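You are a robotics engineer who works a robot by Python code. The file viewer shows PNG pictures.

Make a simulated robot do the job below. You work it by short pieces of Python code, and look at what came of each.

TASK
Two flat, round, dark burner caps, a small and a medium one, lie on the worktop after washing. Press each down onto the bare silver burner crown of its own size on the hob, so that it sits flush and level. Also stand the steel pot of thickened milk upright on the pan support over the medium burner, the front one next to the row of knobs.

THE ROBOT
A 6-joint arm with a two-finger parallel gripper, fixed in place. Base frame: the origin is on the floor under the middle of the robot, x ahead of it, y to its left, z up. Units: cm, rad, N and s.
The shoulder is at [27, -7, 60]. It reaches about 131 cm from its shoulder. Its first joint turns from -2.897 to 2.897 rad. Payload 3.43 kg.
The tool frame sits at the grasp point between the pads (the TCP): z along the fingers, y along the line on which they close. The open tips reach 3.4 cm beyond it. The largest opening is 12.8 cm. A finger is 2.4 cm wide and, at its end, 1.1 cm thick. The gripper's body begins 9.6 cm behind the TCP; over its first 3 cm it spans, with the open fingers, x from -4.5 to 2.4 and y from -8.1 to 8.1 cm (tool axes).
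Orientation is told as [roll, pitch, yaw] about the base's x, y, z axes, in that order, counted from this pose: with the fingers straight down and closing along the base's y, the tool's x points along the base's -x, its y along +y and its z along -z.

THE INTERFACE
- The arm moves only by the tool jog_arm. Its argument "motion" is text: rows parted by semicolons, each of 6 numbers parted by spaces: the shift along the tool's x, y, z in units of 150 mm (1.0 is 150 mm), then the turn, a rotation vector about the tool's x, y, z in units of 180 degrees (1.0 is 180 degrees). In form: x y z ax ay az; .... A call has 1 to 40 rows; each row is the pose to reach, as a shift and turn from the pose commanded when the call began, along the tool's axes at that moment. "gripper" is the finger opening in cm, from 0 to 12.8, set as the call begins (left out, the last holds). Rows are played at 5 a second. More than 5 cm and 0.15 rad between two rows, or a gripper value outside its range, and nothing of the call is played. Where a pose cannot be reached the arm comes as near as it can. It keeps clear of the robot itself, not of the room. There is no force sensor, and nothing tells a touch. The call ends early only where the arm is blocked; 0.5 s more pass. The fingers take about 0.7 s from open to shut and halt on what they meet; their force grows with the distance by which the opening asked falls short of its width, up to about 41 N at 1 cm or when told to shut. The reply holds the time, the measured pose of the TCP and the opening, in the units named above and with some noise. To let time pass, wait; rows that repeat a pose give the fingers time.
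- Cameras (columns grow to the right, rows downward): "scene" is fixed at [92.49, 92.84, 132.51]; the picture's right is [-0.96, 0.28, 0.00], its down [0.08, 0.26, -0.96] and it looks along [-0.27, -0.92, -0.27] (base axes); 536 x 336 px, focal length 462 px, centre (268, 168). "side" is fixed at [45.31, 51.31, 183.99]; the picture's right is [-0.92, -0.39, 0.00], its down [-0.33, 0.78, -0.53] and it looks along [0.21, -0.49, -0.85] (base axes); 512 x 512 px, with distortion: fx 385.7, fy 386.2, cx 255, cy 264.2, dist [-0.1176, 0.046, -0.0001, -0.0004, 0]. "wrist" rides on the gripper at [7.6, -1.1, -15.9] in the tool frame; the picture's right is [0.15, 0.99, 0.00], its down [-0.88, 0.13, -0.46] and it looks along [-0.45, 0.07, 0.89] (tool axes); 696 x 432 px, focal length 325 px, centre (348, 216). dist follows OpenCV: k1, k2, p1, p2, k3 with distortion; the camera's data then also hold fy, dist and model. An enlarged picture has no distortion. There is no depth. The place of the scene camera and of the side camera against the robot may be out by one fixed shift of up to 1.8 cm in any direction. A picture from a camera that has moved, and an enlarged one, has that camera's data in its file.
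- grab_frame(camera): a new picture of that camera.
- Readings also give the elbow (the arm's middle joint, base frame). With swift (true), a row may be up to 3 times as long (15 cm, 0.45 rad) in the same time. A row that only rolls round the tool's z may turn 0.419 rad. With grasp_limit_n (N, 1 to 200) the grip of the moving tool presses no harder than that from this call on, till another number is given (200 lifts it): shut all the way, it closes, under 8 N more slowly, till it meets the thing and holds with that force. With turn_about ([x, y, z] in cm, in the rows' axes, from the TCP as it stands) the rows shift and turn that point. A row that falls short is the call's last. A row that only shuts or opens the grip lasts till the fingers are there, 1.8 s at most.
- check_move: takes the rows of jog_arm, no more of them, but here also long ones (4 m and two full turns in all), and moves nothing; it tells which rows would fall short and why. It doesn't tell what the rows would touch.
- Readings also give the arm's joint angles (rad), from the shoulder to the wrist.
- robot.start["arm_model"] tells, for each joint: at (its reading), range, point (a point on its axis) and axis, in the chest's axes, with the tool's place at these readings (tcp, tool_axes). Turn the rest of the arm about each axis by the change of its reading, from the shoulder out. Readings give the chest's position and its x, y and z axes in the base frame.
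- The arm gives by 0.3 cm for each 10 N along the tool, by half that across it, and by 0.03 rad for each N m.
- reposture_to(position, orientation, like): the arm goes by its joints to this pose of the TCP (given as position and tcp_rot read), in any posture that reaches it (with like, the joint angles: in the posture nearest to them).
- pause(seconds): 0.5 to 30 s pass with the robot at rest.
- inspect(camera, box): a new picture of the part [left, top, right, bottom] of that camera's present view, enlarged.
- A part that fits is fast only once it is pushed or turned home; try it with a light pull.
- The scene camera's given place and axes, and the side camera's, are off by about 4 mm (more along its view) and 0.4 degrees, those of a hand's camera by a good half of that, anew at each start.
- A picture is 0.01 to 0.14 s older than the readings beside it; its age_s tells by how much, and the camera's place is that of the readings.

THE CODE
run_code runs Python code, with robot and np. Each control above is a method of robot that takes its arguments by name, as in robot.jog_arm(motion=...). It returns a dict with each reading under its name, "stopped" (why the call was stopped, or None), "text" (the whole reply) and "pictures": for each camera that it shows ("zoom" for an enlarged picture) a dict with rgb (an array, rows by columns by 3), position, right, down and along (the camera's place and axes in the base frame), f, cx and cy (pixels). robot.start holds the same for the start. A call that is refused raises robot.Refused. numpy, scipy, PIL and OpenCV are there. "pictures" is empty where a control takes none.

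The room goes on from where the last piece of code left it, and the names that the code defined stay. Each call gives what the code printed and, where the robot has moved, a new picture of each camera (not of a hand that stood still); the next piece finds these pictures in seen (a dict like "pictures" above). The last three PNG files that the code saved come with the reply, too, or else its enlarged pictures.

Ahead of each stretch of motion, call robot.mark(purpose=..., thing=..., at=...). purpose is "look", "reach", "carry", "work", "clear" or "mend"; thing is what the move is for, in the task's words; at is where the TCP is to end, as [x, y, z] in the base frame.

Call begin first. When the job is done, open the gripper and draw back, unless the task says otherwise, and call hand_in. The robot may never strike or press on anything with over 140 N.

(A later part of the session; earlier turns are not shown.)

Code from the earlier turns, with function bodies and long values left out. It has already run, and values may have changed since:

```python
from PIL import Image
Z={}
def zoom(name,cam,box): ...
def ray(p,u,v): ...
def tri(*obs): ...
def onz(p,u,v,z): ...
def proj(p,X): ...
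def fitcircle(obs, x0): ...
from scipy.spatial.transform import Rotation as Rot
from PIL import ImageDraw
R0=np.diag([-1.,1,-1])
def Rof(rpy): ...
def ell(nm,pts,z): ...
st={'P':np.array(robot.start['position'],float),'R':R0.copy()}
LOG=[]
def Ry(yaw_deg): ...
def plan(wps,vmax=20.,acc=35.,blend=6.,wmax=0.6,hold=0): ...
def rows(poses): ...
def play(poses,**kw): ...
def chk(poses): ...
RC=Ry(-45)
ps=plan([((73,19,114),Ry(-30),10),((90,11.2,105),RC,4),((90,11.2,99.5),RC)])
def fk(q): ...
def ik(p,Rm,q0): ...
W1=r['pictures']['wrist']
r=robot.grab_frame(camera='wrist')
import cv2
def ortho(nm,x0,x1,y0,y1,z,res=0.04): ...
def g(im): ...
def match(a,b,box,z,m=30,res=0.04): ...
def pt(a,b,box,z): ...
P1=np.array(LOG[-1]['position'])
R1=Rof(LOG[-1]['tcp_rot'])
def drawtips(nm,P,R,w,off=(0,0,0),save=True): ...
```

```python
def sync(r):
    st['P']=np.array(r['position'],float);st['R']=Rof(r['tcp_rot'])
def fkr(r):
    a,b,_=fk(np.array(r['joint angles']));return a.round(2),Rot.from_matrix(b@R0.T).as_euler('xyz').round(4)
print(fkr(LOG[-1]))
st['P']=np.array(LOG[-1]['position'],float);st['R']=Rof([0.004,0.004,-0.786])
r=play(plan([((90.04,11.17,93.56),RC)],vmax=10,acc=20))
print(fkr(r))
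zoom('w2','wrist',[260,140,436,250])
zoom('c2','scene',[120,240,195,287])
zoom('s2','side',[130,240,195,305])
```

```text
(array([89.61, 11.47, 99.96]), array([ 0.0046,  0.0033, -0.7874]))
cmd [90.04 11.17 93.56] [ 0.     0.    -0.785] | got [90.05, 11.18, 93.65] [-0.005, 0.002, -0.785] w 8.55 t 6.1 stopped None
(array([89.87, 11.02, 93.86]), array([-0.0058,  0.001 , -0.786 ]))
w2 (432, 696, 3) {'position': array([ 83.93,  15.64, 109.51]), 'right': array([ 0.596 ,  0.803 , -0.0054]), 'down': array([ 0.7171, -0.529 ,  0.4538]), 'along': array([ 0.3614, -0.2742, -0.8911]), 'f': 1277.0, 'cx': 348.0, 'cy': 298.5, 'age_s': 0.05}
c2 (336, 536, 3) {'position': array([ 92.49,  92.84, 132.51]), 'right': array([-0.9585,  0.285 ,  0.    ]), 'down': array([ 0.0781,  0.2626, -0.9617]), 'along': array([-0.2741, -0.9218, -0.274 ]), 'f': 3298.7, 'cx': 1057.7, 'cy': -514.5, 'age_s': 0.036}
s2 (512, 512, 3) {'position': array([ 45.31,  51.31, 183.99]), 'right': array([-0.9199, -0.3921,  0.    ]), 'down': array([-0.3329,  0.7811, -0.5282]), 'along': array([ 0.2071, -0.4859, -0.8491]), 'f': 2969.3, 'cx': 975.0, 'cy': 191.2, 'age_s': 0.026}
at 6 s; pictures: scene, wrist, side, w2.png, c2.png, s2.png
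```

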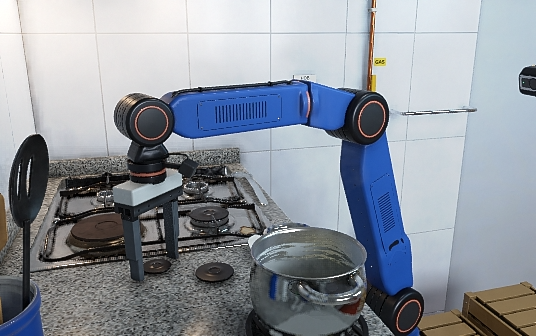

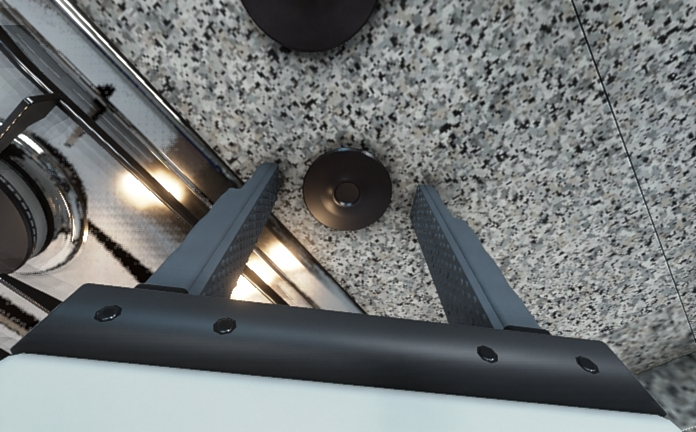

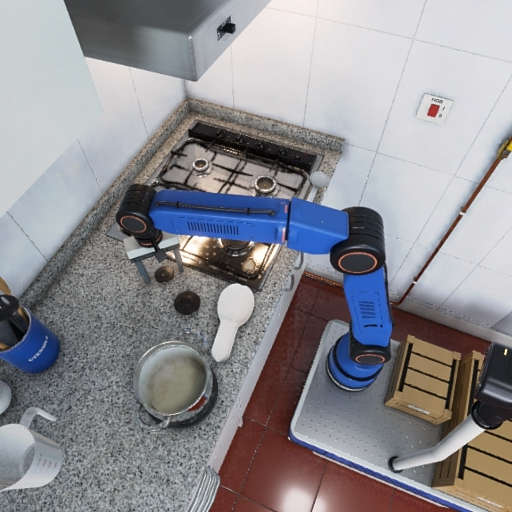

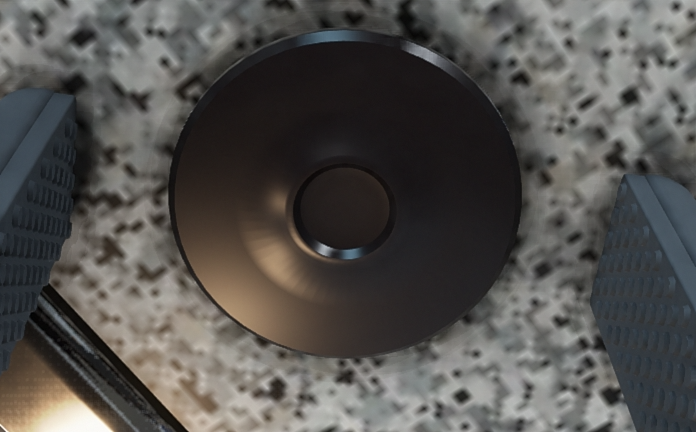

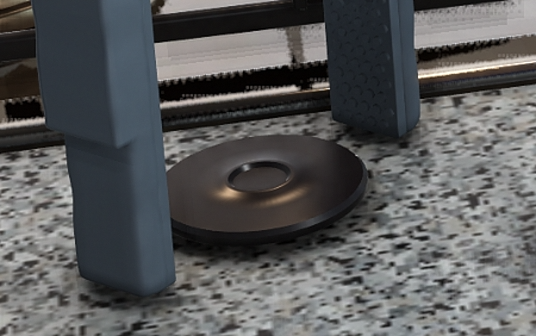

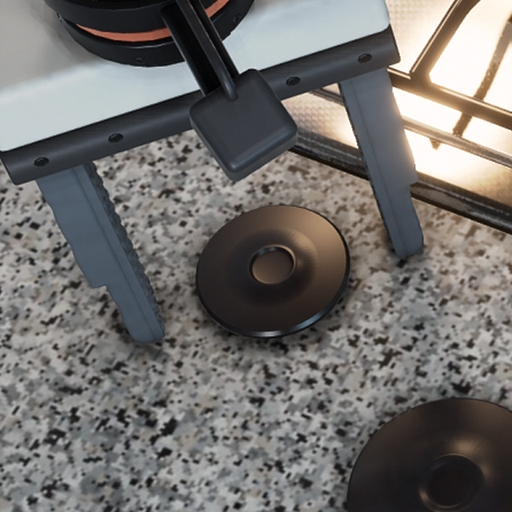

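```python
OFF=np.array([0.19,-0.17,0.16])
P2=np.array(r['position']);R2=Rof(r['tcp_rot'])
def circ(nm,c,rad,col,d):
    t=np.linspace(0,2*np.pi,90);pts=proj(nm,np.stack([c[0]+rad*np.cos(t),c[1]+rad*np.sin(t),np.full_like(t,c[2])],1))
    for p in pts: d.point(tuple(p),fill=col)
def big(nm,k=2):
    p=dict(Z[nm]);p['rgb']=cv2.resize(p['rgb'],None,fx=k,fy=k,interpolation=cv2.INTER_CUBIC);p['f']*=k;p['cx']*=k;p['cy']*=k;Z[nm+'B']=p;return nm+'B'
for nm in ['c2','s2']:
    n=big(nm)
    Z[n]['rgb']=(255*(Z[n]['rgb']/255.)**0.7).astype(np.uint8)
    drawtips(n,P2,R2,8.55,OFF)
    im=Image.open(n+'.png');d=ImageDraw.Draw(im)
    circ(n,(90.25,10.99,90.73),2.77,(0,255,0),d);circ(n,(90.25,10.99,90.4),2.77,(255,255,0),d)
    im.save(n+'.png')
```

```text
at 6 s; pictures: c2B.png, s2B.png
```

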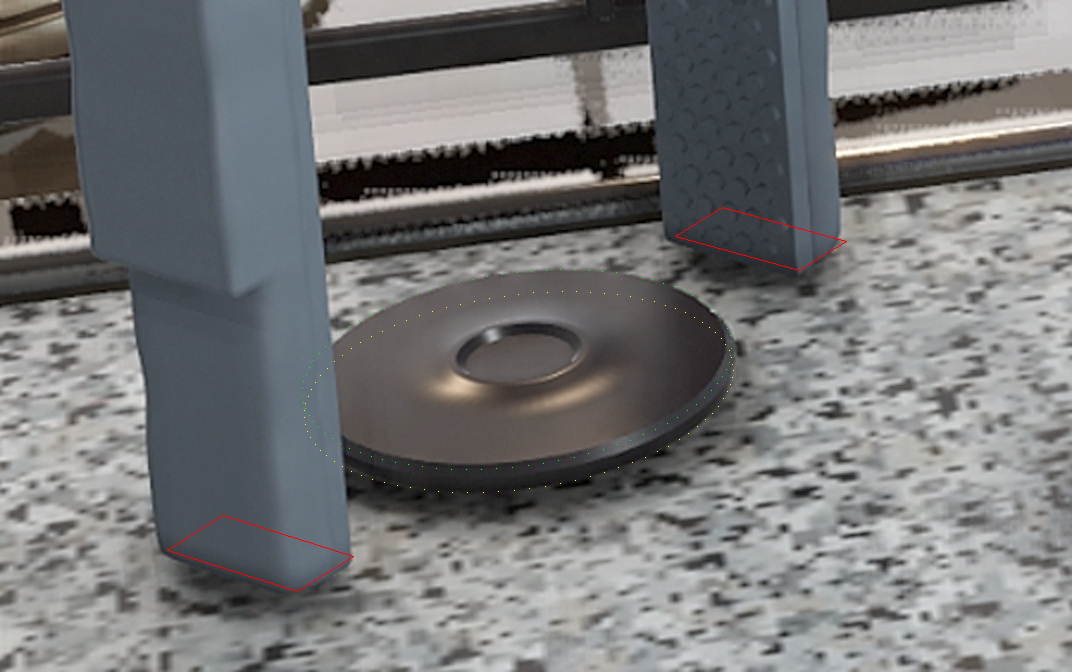

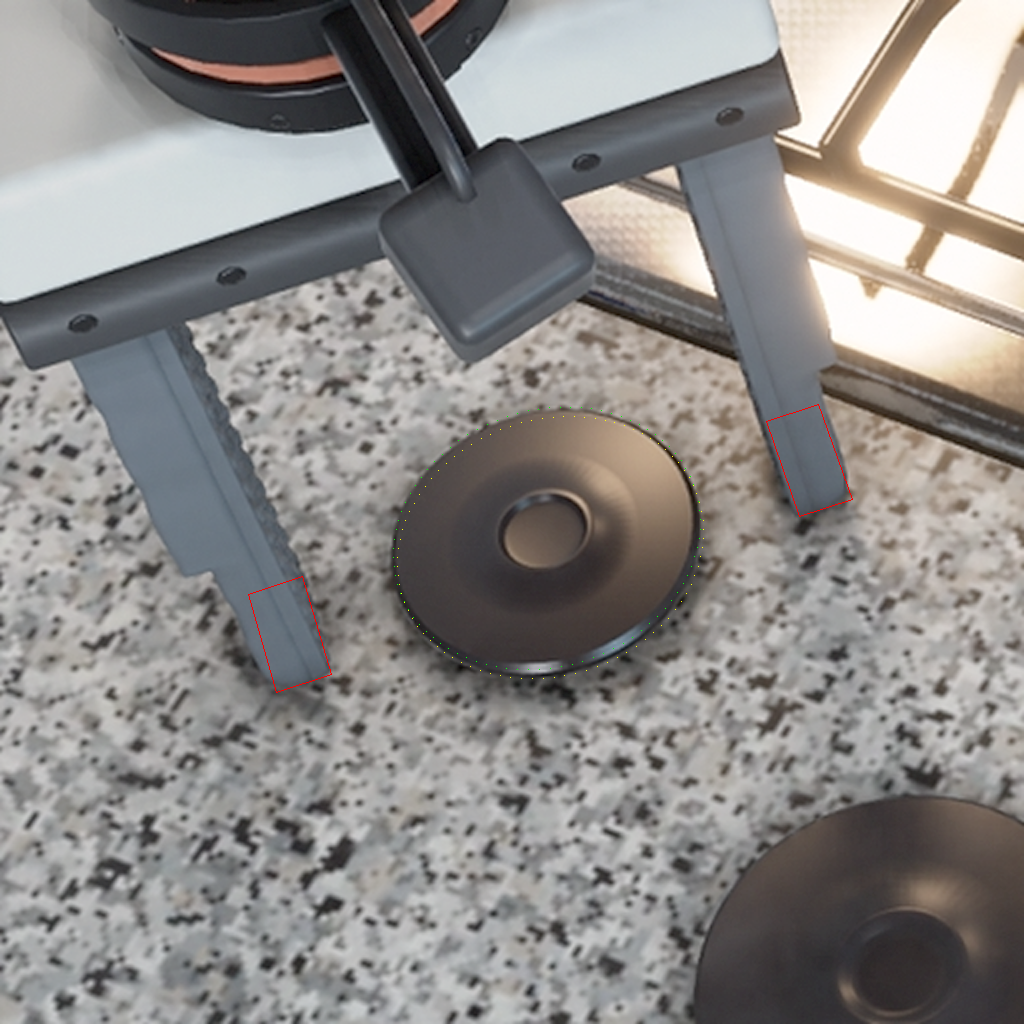

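```python
p=st['P']+np.array([0,0,-0.17])
r=play([(p,RC)]*6,gripper=0,grasp_limit_n=35)
zoom('w3','wrist',[260,140,436,250])
zoom('c3','scene',[120,240,195,287])
```

```text
cmd [90.04 11.17 93.39] [ 0.     0.    -0.785] | got [90.14, 11.08, 93.42] [-0.005, 0.002, -0.785] w 5.45 t 7.6 stopped None
w3 (432, 696, 3) {'position': array([ 83.85,  15.7 , 109.29]), 'right': array([ 0.5943,  0.8042, -0.0025]), 'down': array([ 0.7169, -0.5284,  0.4547]), 'along': array([ 0.3644, -0.272 , -0.8906]), 'f': 1277.0, 'cx': 348.0, 'cy': 298.5, 'age_s': 0.046}
c3 (336, 536, 3) {'position': array([ 92.49,  92.84, 132.51]), 'right': array([-0.9585,  0.285 ,  0.    ]), 'down': array([ 0.0781,  0.2626, -0.9617]), 'along': array([-0.2741, -0.9218, -0.274 ]), 'f': 3298.7, 'cx': 1057.7, 'cy': -514.5, 'age_s': 0.032}
at 8 s; pictures: scene, wrist, side, w3.png, c3.png
```

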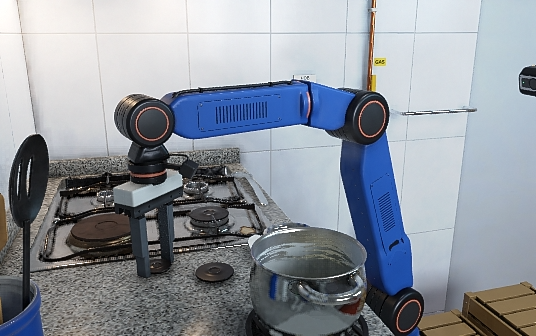

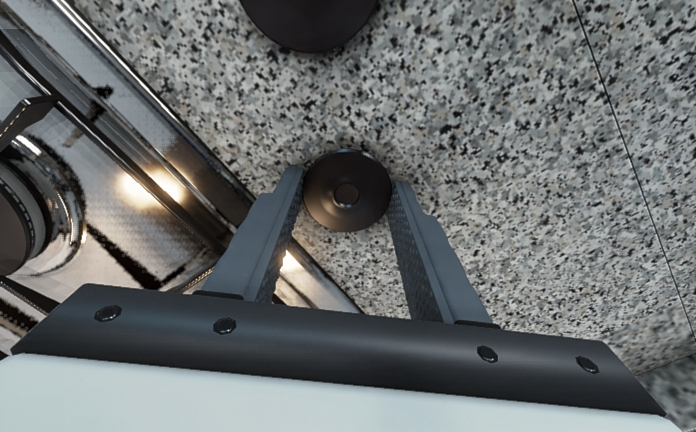

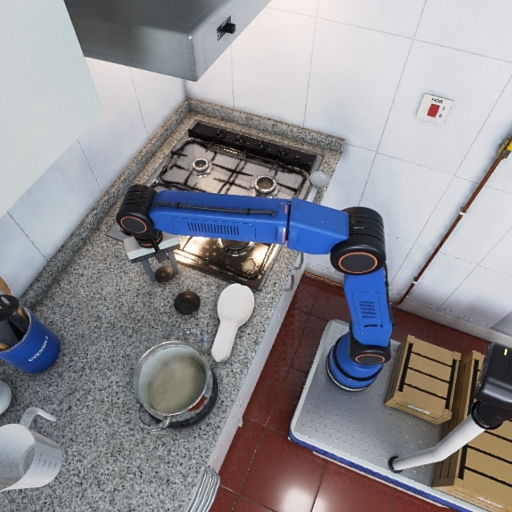

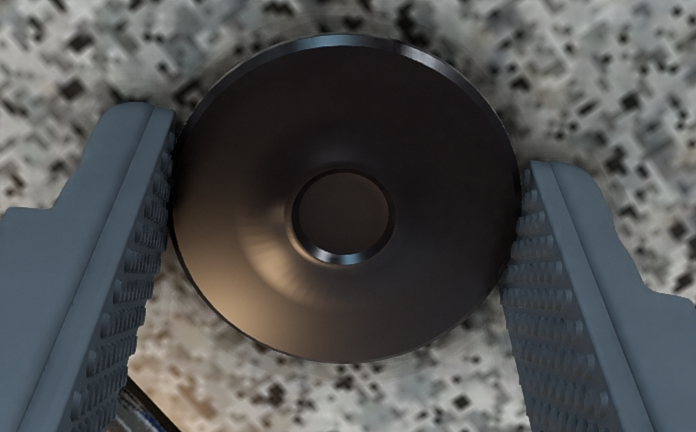

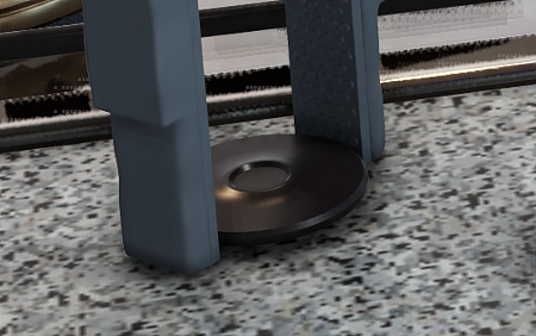

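```python
robot.mark(purpose='carry',thing='small burner cap',at=[100.2,-30.66,95.2])
ps=plan([((90.04,11.17,102),RC,4.5),((100.2,-30.66,102),RC,5),((100.2,-30.66,97.6),RC)])
print(np.array([p for p,_ in ps]).round(1).tolist())
r=play(ps)
zoom('w4','wrist',[250,110,446,232])
zoom('c4','scene',[78,165,138,203])
zoom('s4','side',[172,132,226,186])
```

```text
[[90.0, 11.2, 94.0], [90.0, 11.2, 95.9], [90.1, 11.0, 99.1], [90.6, 8.7, 101.7], [91.5, 5.0, 102.0], [92.4, 1.3, 102.0], [93.3, -2.4, 102.0], [94.2, -6.1, 102.0], [95.1, -9.8, 102.0], [96.0, -13.5, 102.0], [96.9, -17.2, 102.0], [97.8, -20.9, 102.0], [98.7, -24.6, 102.0], [99.6, -28.2, 101.8], [100.2, -30.6, 100.1], [100.2, -30.7, 98.2], [100.2, -30.7, 97.6]]
cmd [100.2  -30.66  97.6 ] [ 0.     0.    -0.785] | got [100.3, -30.7, 97.78] [-0.005, 0.002, -0.785] w 5.45 t 12.2 stopped None
w4 (432, 696, 3) {'position': array([ 94.09, -26.04, 113.74]), 'right': array([ 0.596 ,  0.803 , -0.0043]), 'down': array([ 0.7177, -0.5302,  0.4515]), 'along': array([ 0.3602, -0.2721, -0.8923]), 'f': 1151.4, 'cx': 348.0, 'cy': 375.3, 'age_s': 0.036}
c4 (336, 536, 3) {'position': array([ 92.49,  92.84, 132.51]), 'right': array([-0.9585,  0.285 ,  0.    ]), 'down': array([ 0.0781,  0.2626, -0.9617]), 'along': array([-0.2741, -0.9218, -0.274 ]), 'f': 4081.3, 'cx': 1682.7, 'cy': 26.5, 'age_s': 0.022}
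s4 (512, 512, 3) {'position': array([ 45.31,  51.31, 183.99]), 'right': array([-0.9199, -0.3921,  0.    ]), 'down': array([-0.3329,  0.7811, -0.5282]), 'along': array([ 0.2071, -0.4859, -0.8491]), 'f': 3523.4, 'cx': 775.3, 'cy': 1228.9, 'age_s': 0.046}
at 12 s; pictures: scene, wrist, side, w4.png, c4.png, s4.png
```

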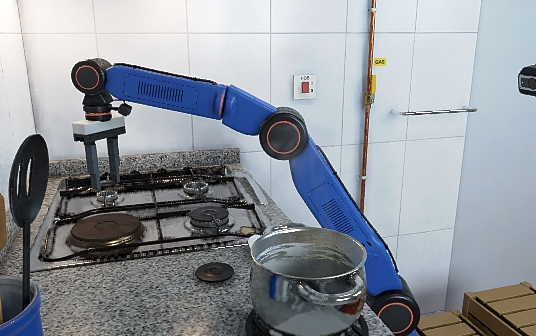

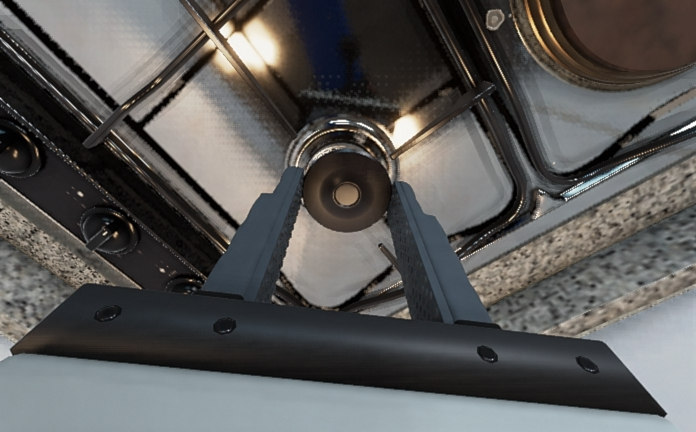

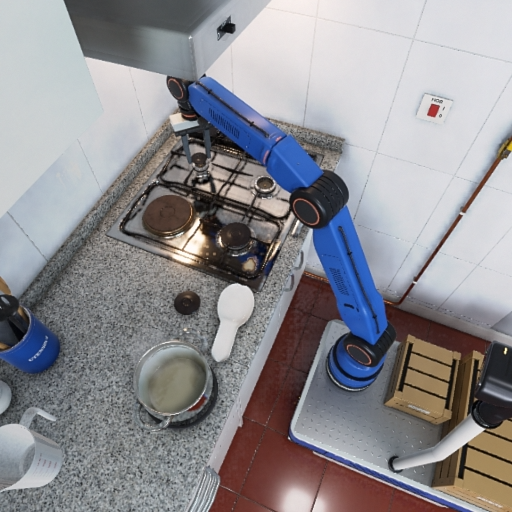

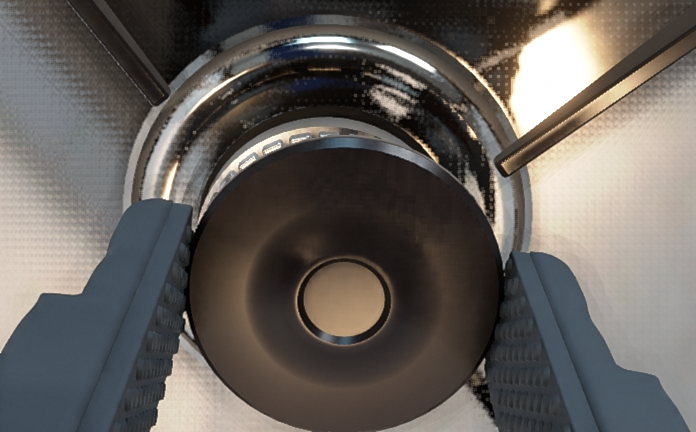

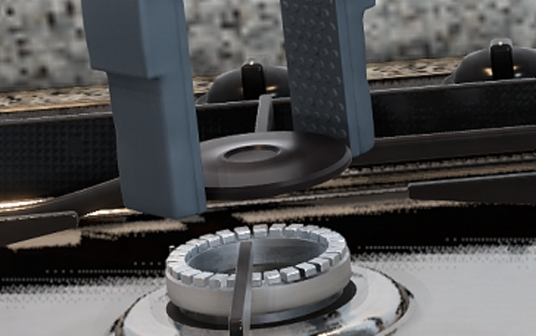

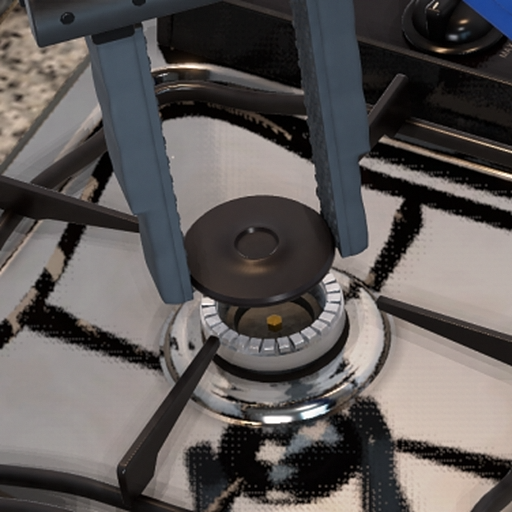

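```python
print('cap',tri(('c4',252,153),('s4',256,242)))
print('crown',fitcircle([('c4',[(167,262),(347,246),(255,225),(262,282)]),('s4',[(201,308),(343,292),(272,354),(225,343),(320,338)])],[100,-30,92,2.6]))
def overlay(nm,circs,k=2,gam=.7):
    n=big(nm,k);im=Image.fromarray((255*(Z[n]['rgb']/255.)**gam).astype(np.uint8));d=ImageDraw.Draw(im)
    for c,rad,col in circs:
        t=np.linspace(0,2*np.pi,72);pts=proj(n,np.stack([c[0]+rad*np.cos(t),c[1]+rad*np.sin(t),np.full_like(t,c[2])],1))
        for p in pts: d.ellipse([p[0]-1,p[1]-1,p[0]+1,p[1]+1],fill=col)
    im.save(n+'.png')
cc=tri(('c4',252,153),('s4',256,242))[0]
C=[((100.4,-30.83,92.25),2.6,(255,0,0)),(cc-[0,0,.23],2.77,(0,255,0)),(cc-[0,0,.56],2.77,(255,255,0)),(cc,0.75,(0,255,0))]
overlay('c4',C);overlay('s4',C)
# wrist: same vertical axis drawn through the held cap
cw=onz('w4',343,299,cc[2]-.16);print(cw)
overlay('w4',[(cw,0.75,(0,255,0)),(cw-[0,0,.23],2.77,(0,255,0)),((cw[0],cw[1],92.09),2.6,(255,0,0)),((cw[0],cw[1],90.6),4.4,(255,0,255))])
print([onz('w4',u,v,93.85).round(2) for u,v in [(165,98),(501,166)]])
```

```text
cap (array([100.29, -30.25,  95.6 ]), [0.02, 0.02])
crown (array([100.39, -30.78,  92.31,   2.67]), np.float64(0.18))
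[100.24261781 -30.81149318  95.44      ]
[array([ 95.93, -31.45,  93.85]), array([100.39, -27.45,  93.85])]
at 12 s; pictures: c4B.png, s4B.png, w4B.png
```

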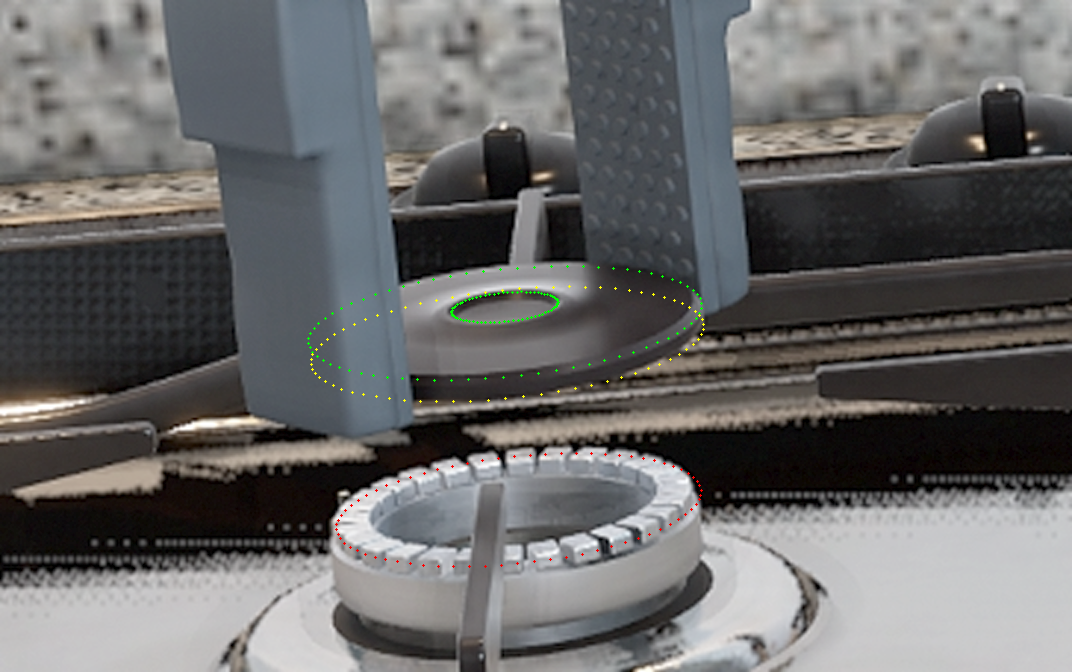

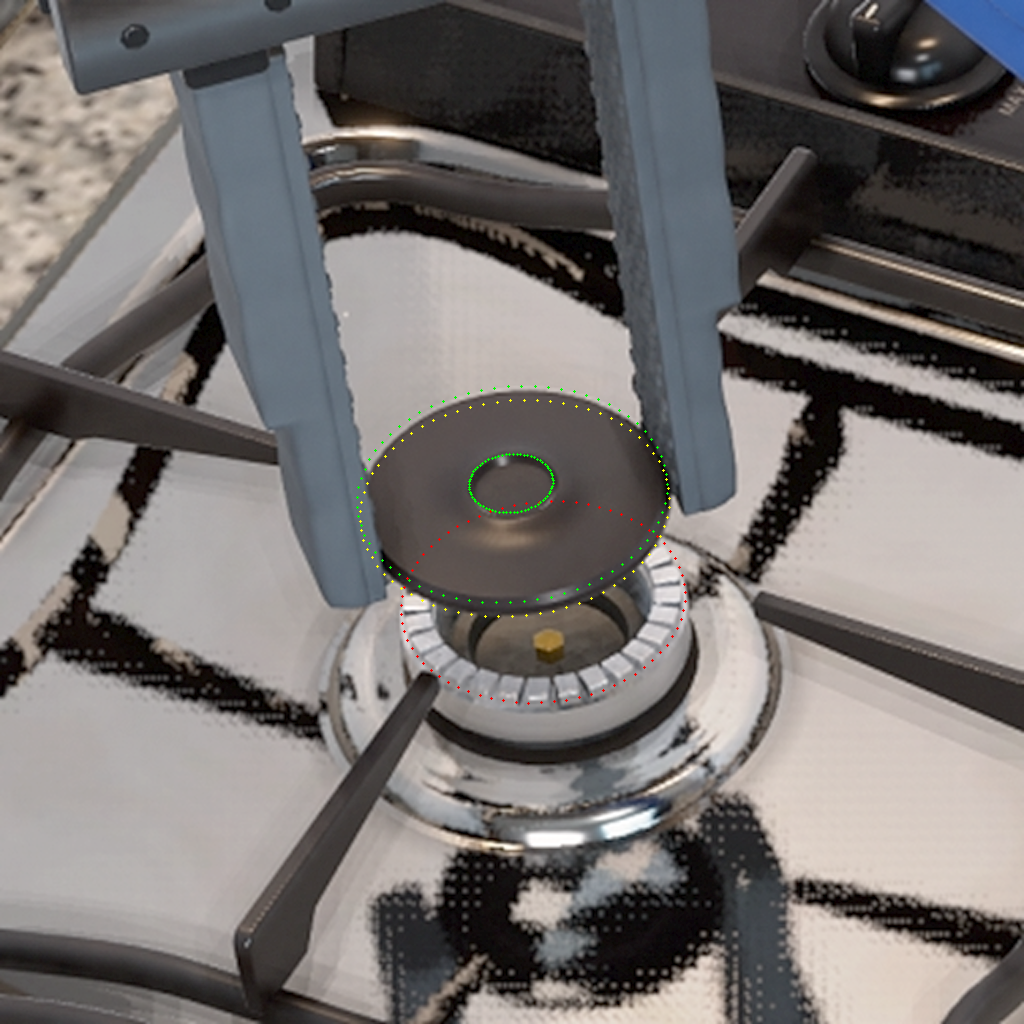

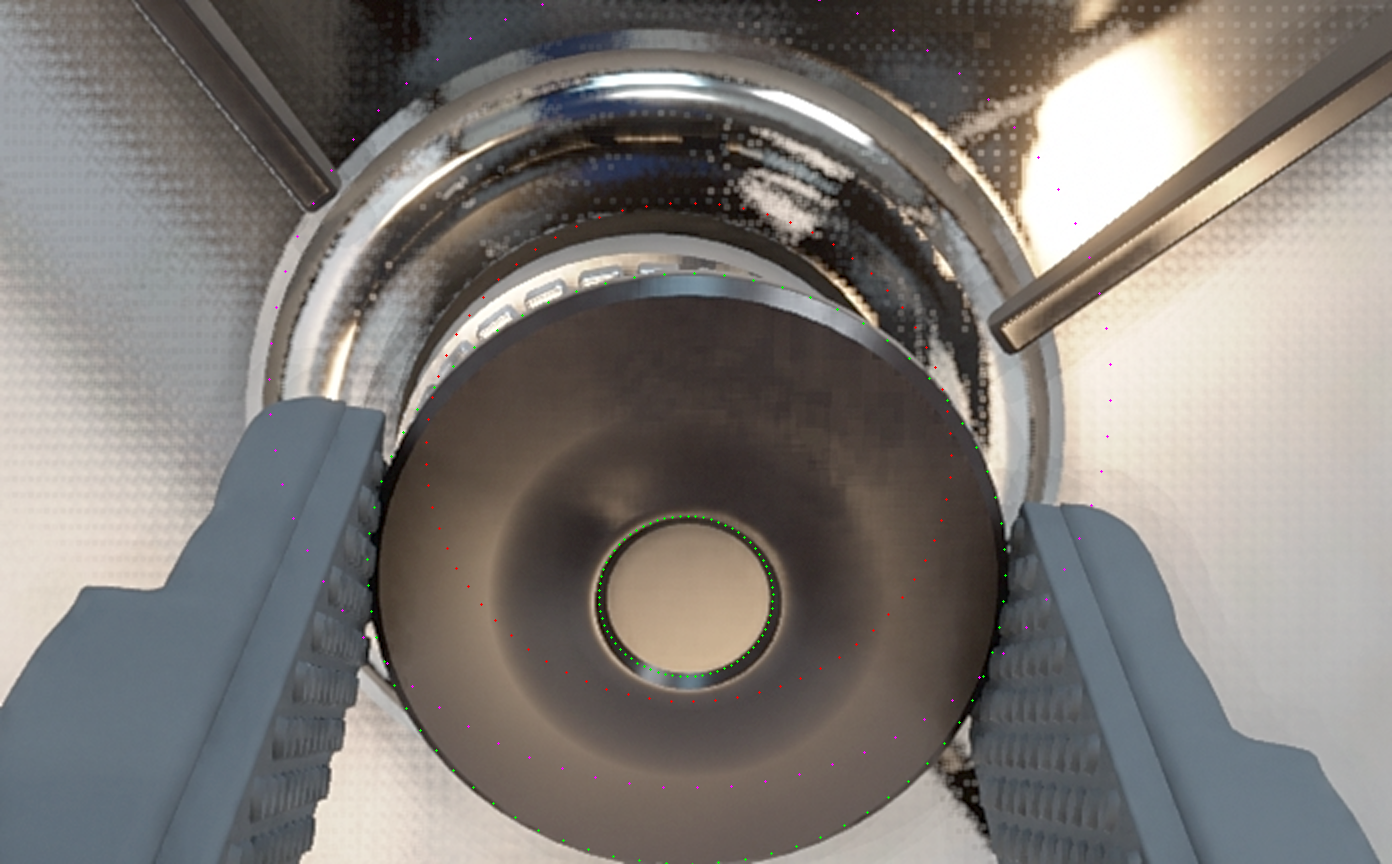

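```python
robot.mark(purpose='work',thing='small burner cap',at=[100.4,-31.3,95.0])
x,y=st['P'][0]+0.12,st['P'][1]-0.58
ps=plan([((x,y,96.3),RC,0.6),((x,y,94.2),RC)],vmax=2.8,acc=10,hold=2)
print(np.array([p for p,_ in ps]).round(2).tolist())
r=play(ps)
zoom('w5','wrist',[250,110,446,232])
zoom('c5','scene',[78,172,138,210])
zoom('s5','side',[172,136,226,190])
```

```text
[[100.22, -30.73, 97.43], [100.26, -30.94, 96.98], [100.3, -31.13, 96.48], [100.32, -31.23, 95.95], [100.32, -31.24, 95.42], [100.32, -31.24, 94.88], [100.32, -31.24, 94.38], [100.32, -31.24, 94.2], [100.32, -31.24, 94.2], [100.32, -31.24, 94.2]]
cmd [100.32 -31.24  94.2 ] [ 0.     0.    -0.785] | got [100.36, -31.48, 95.02] [-0.001, -0.001, -0.786] w 5.45 t 14.3 stopped None
w5 (432, 696, 3) {'position': array([ 94.24, -26.85, 110.94]), 'right': array([ 0.5964,  0.8026, -0.    ]), 'down': array([ 0.7151, -0.5313,  0.4542]), 'along': array([ 0.3646, -0.2709, -0.8909]), 'f': 1151.4, 'cx': 348.0, 'cy': 375.3, 'age_s': 0.031}
c5 (336, 536, 3) {'position': array([ 92.49,  92.84, 132.51]), 'right': array([-0.9585,  0.285 ,  0.    ]), 'down': array([ 0.0781,  0.2626, -0.9617]), 'along': array([-0.2741, -0.9218, -0.274 ]), 'f': 4081.3, 'cx': 1682.7, 'cy': -35.4, 'age_s': 0.051}
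s5 (512, 512, 3) {'position': array([ 45.31,  51.31, 183.99]), 'right': array([-0.9199, -0.3921,  0.    ]), 'down': array([-0.3329,  0.7811, -0.5282]), 'along': array([ 0.2071, -0.4859, -0.8491]), 'f': 3534.6, 'cx': 776.5, 'cy': 1194.3, 'age_s': 0.042}
at 14 s; pictures: scene, wrist, side, w5.png, c5.png, s5.png
```

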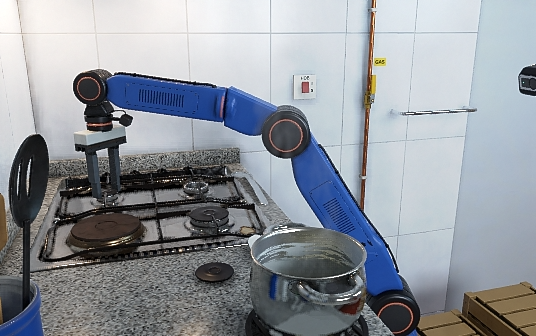

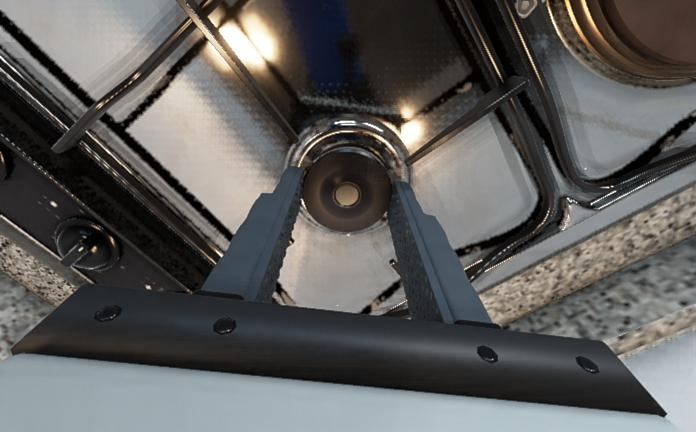

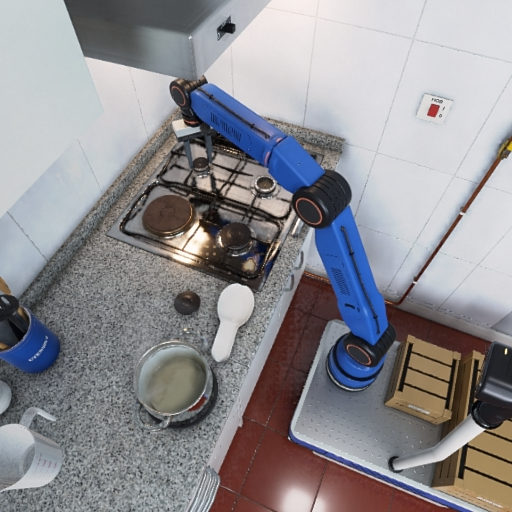

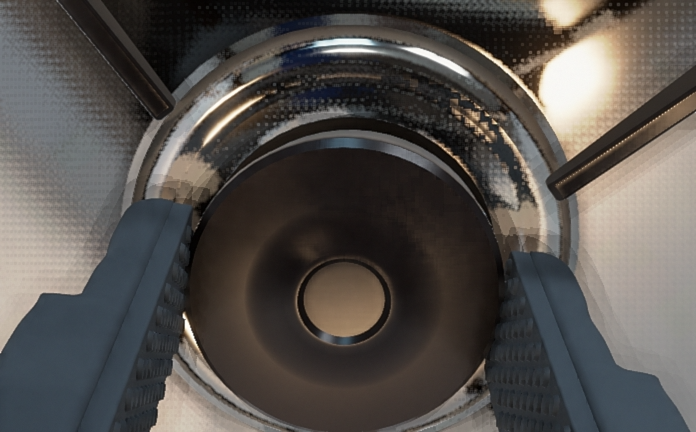

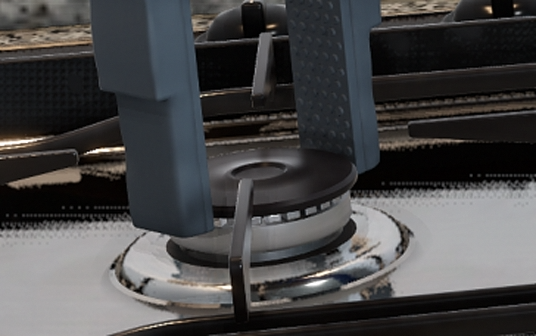

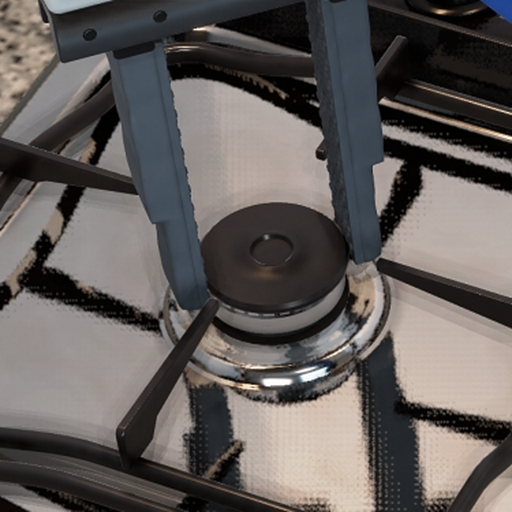

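```python
cc=tri(('c5',258,170),('s5',271,249));print(cc);cc=cc[0]
C=[((100.4,-30.81,92.28),2.77,(255,0,0)),(cc-[0,0,.23],2.77,(0,255,0))]
overlay('c5',C);overlay('s5',C)
cw=onz('w5',343,299,cc[2]-.16);print(cw,[onz('w5',u,v,93.85).round(2) for u,v in [(170,112),(555,189)]])
```

```text
(array([100.37, -30.89,  92.92]), [0.03, 0.03])
[100.45047289 -31.57123275  92.76      ] [array([ 96.11, -31.55,  93.85]), array([100.55, -27.57,  93.85])]
at 14 s; pictures: c5B.png, s5B.png
```

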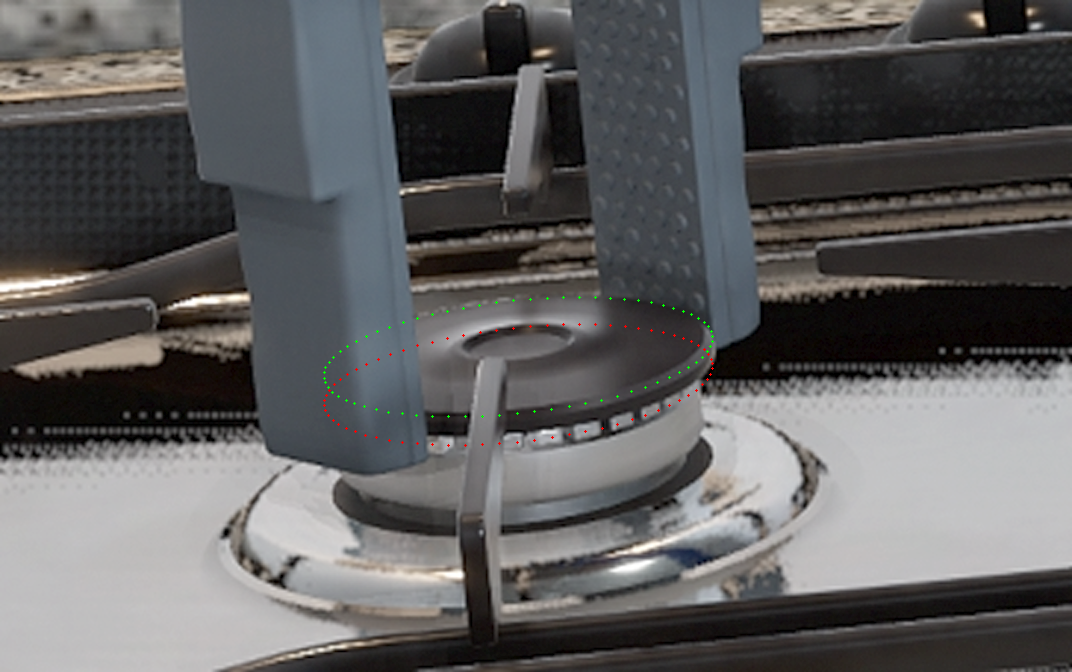

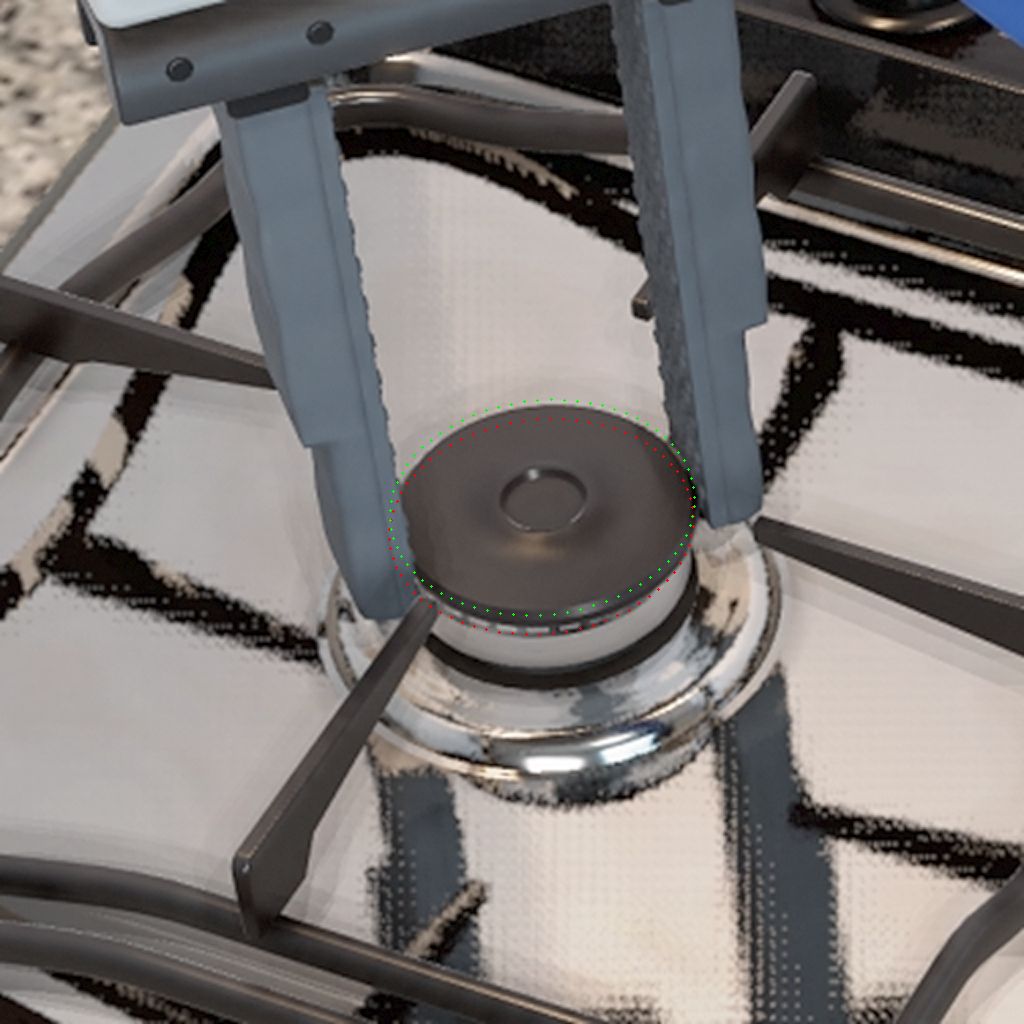

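```python
x,y=st['P'][:2]
r=play([(np.array([x,y,z]),RC) for z in (94.55,94.85)])
r=play([(np.array([x,y,z]),RC) for z in (94.85,94.85,95.0,95.15,95.22)],gripper=0,grasp_limit_n=2)
zoom('w6','wrist',[250,110,446,232])
zoom('c6','scene',[78,172,138,210])
```

```text
cmd [100.32 -31.24  94.85] [ 0.     0.    -0.785] | got [100.31, -31.41, 95.07] [-0.003, 0.0, -0.786] w 5.45 t 15.0 stopped None
cmd [100.32 -31.24  95.22] [ 0.     0.    -0.785] | got [100.46, -31.35, 95.41] [-0.003, 0.002, -0.785] w 5.5 t 16.3 stopped None
w6 (432, 696, 3) {'position': array([ 94.38, -26.84, 111.36]), 'right': array([ 0.5958,  0.8032, -0.0037]), 'down': array([ 0.7176, -0.5302,  0.4516]), 'along': array([ 0.3607, -0.2717, -0.8922]), 'f': 1151.4, 'cx': 348.0, 'cy': 375.3, 'age_s': 0.027}
c6 (336, 536, 3) {'position': array([ 92.49,  92.84, 132.51]), 'right': array([-0.9585,  0.285 ,  0.    ]), 'down': array([ 0.0781,  0.2626, -0.9617]), 'along': array([-0.2741, -0.9218, -0.274 ]), 'f': 4081.3, 'cx': 1682.7, 'cy': -35.4, 'age_s': 0.046}
at 16 s; pictures: scene, wrist, side, w6.png, c6.png
```

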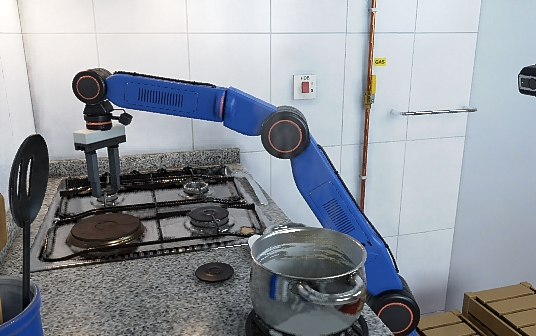

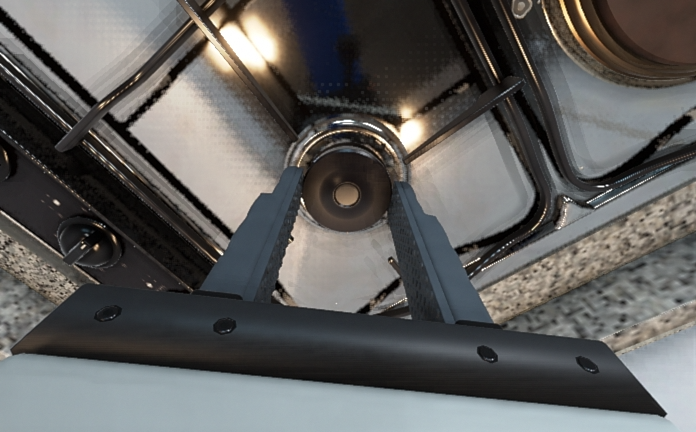

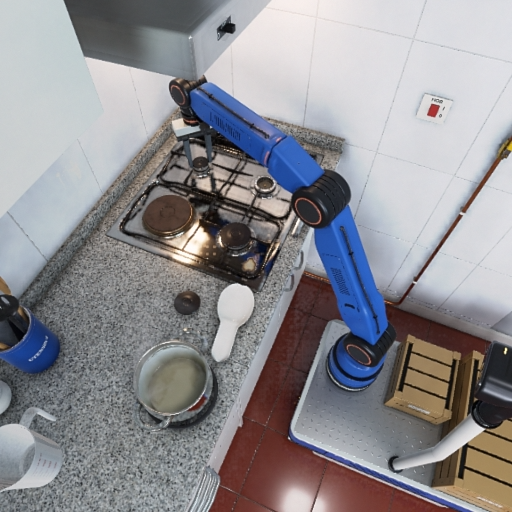

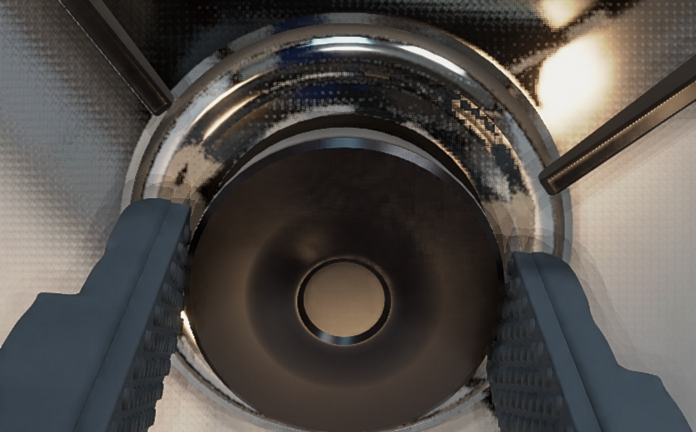

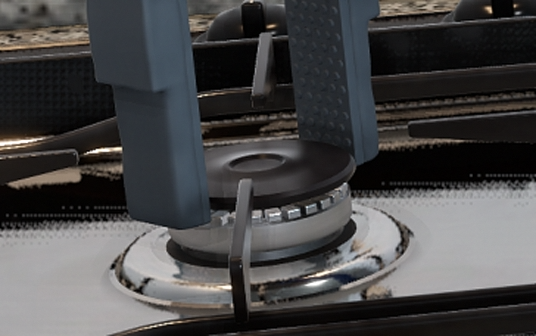

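```python
zoom('c_large','scene',[179,198,239,236])
zoom('s_large','side',[208,210,262,264])
def side_by(names,fn,k=2,gam=.7):
    ims=[(255*(cv2.resize(Z[n]['rgb'],None,fx=k,fy=k,interpolation=cv2.INTER_CUBIC)/255.)**gam).astype(np.uint8) for n in names]
    Image.fromarray(np.vstack(ims)).save(fn)
side_by(['c_large','c5'],'cmp.png')
```

```text
c_large (336, 536, 3) {'position': array([ 92.49,  92.84, 132.51]), 'right': array([-0.9585,  0.285 ,  0.    ]), 'down': array([ 0.0781,  0.2626, -0.9617]), 'along': array([-0.2741, -0.9218, -0.274 ]), 'f': 4081.3, 'cx': 789.7, 'cy': -265.3, 'age_s': 0.046}
s_large (512, 512, 3) {'position': array([ 45.31,  51.31, 183.99]), 'right': array([-0.9199, -0.3921,  0.    ]), 'down': array([-0.3329,  0.7811, -0.5282]), 'along': array([ 0.2071, -0.4859, -0.8491]), 'f': 3639.4, 'cx': 445.3, 'cy': 513.2, 'age_s': 0.037}
at 16 s; pictures: c_large.png, s_large.png, cmp.png
```

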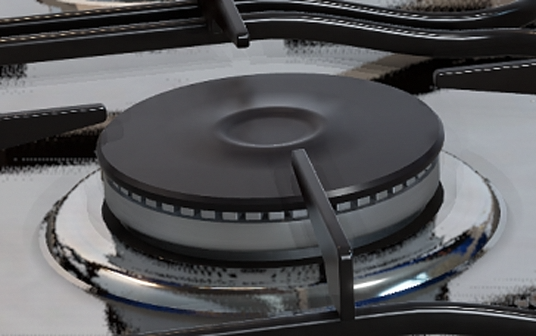

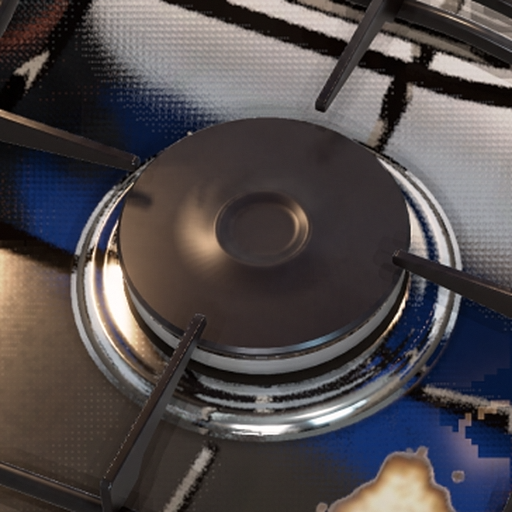

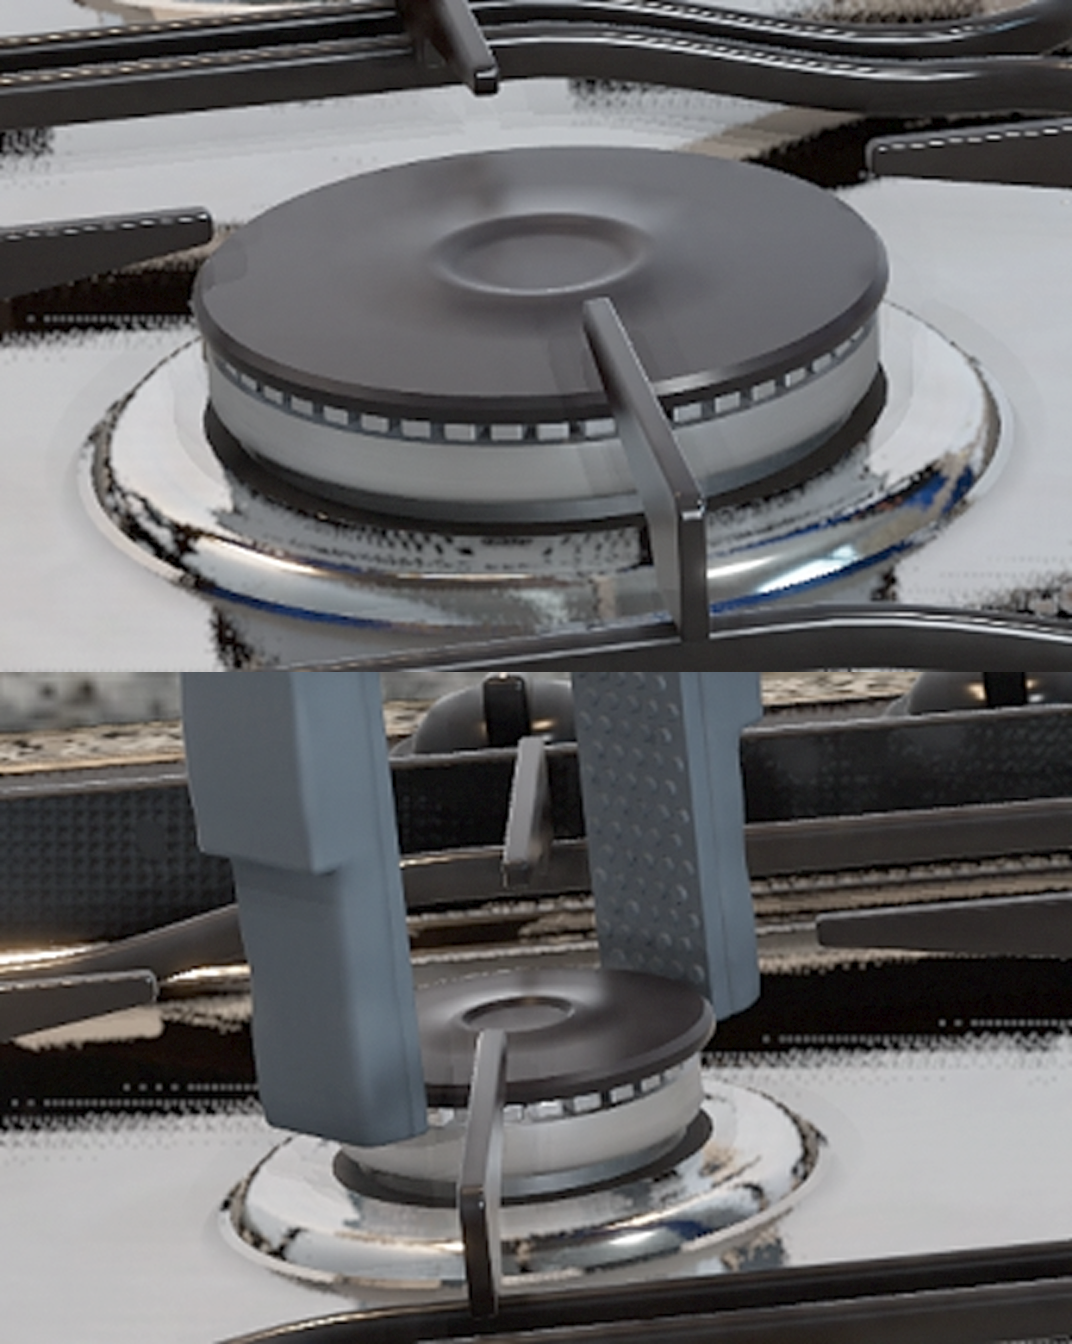

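```python
robot.mark(purpose='work',thing='small burner cap',at=[100.4,-31.35,95.0])
x,y=st['P'][0]+0.02,st['P'][1]+0.08
zs=[95.3,95.8,96.5,96.9,96.6,96.0,95.4,94.9,94.4,93.95,93.65,93.55,93.55,93.55]
r=play([(np.array([x,y,z]),RC) for z in zs],gripper=0,grasp_limit_n=200)
zoom('w7','wrist',[250,110,446,232])
zoom('c7','scene',[78,172,138,210])
zoom('s7','side',[172,136,226,190])
side_by(['c5','c7'],'cmp.png')
```

```text
cmd [100.34 -31.16  93.55] [ 0.     0.    -0.785] | got [100.26, -31.24, 95.06] [0.005, -0.007, -0.785] w 5.42 t 19.2 stopped None
w7 (432, 696, 3) {'position': array([ 93.94, -26.62, 110.93]), 'right': array([0.5954, 0.8034, 0.0039]), 'down': array([ 0.7114, -0.5295,  0.4622]), 'along': array([ 0.3734, -0.2724, -0.8867]), 'f': 1151.4, 'cx': 348.0, 'cy': 375.3, 'age_s': 0.054}
c7 (336, 536, 3) {'position': array([ 92.49,  92.84, 132.51]), 'right': array([-0.9585,  0.285 ,  0.    ]), 'down': array([ 0.0781,  0.2626, -0.9617]), 'along': array([-0.2741, -0.9218, -0.274 ]), 'f': 4081.3, 'cx': 1682.7, 'cy': -35.4, 'age_s': 0.04}
s7 (512, 512, 3) {'position': array([ 45.31,  51.31, 183.99]), 'right': array([-0.9199, -0.3921,  0.    ]), 'down': array([-0.3329,  0.7811, -0.5282]), 'along': array([ 0.2071, -0.4859, -0.8491]), 'f': 3534.6, 'cx': 776.5, 'cy': 1194.3, 'age_s': 0.031}
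at 19 s; pictures: scene, wrist, side, c7.png, s7.png, cmp.png
```

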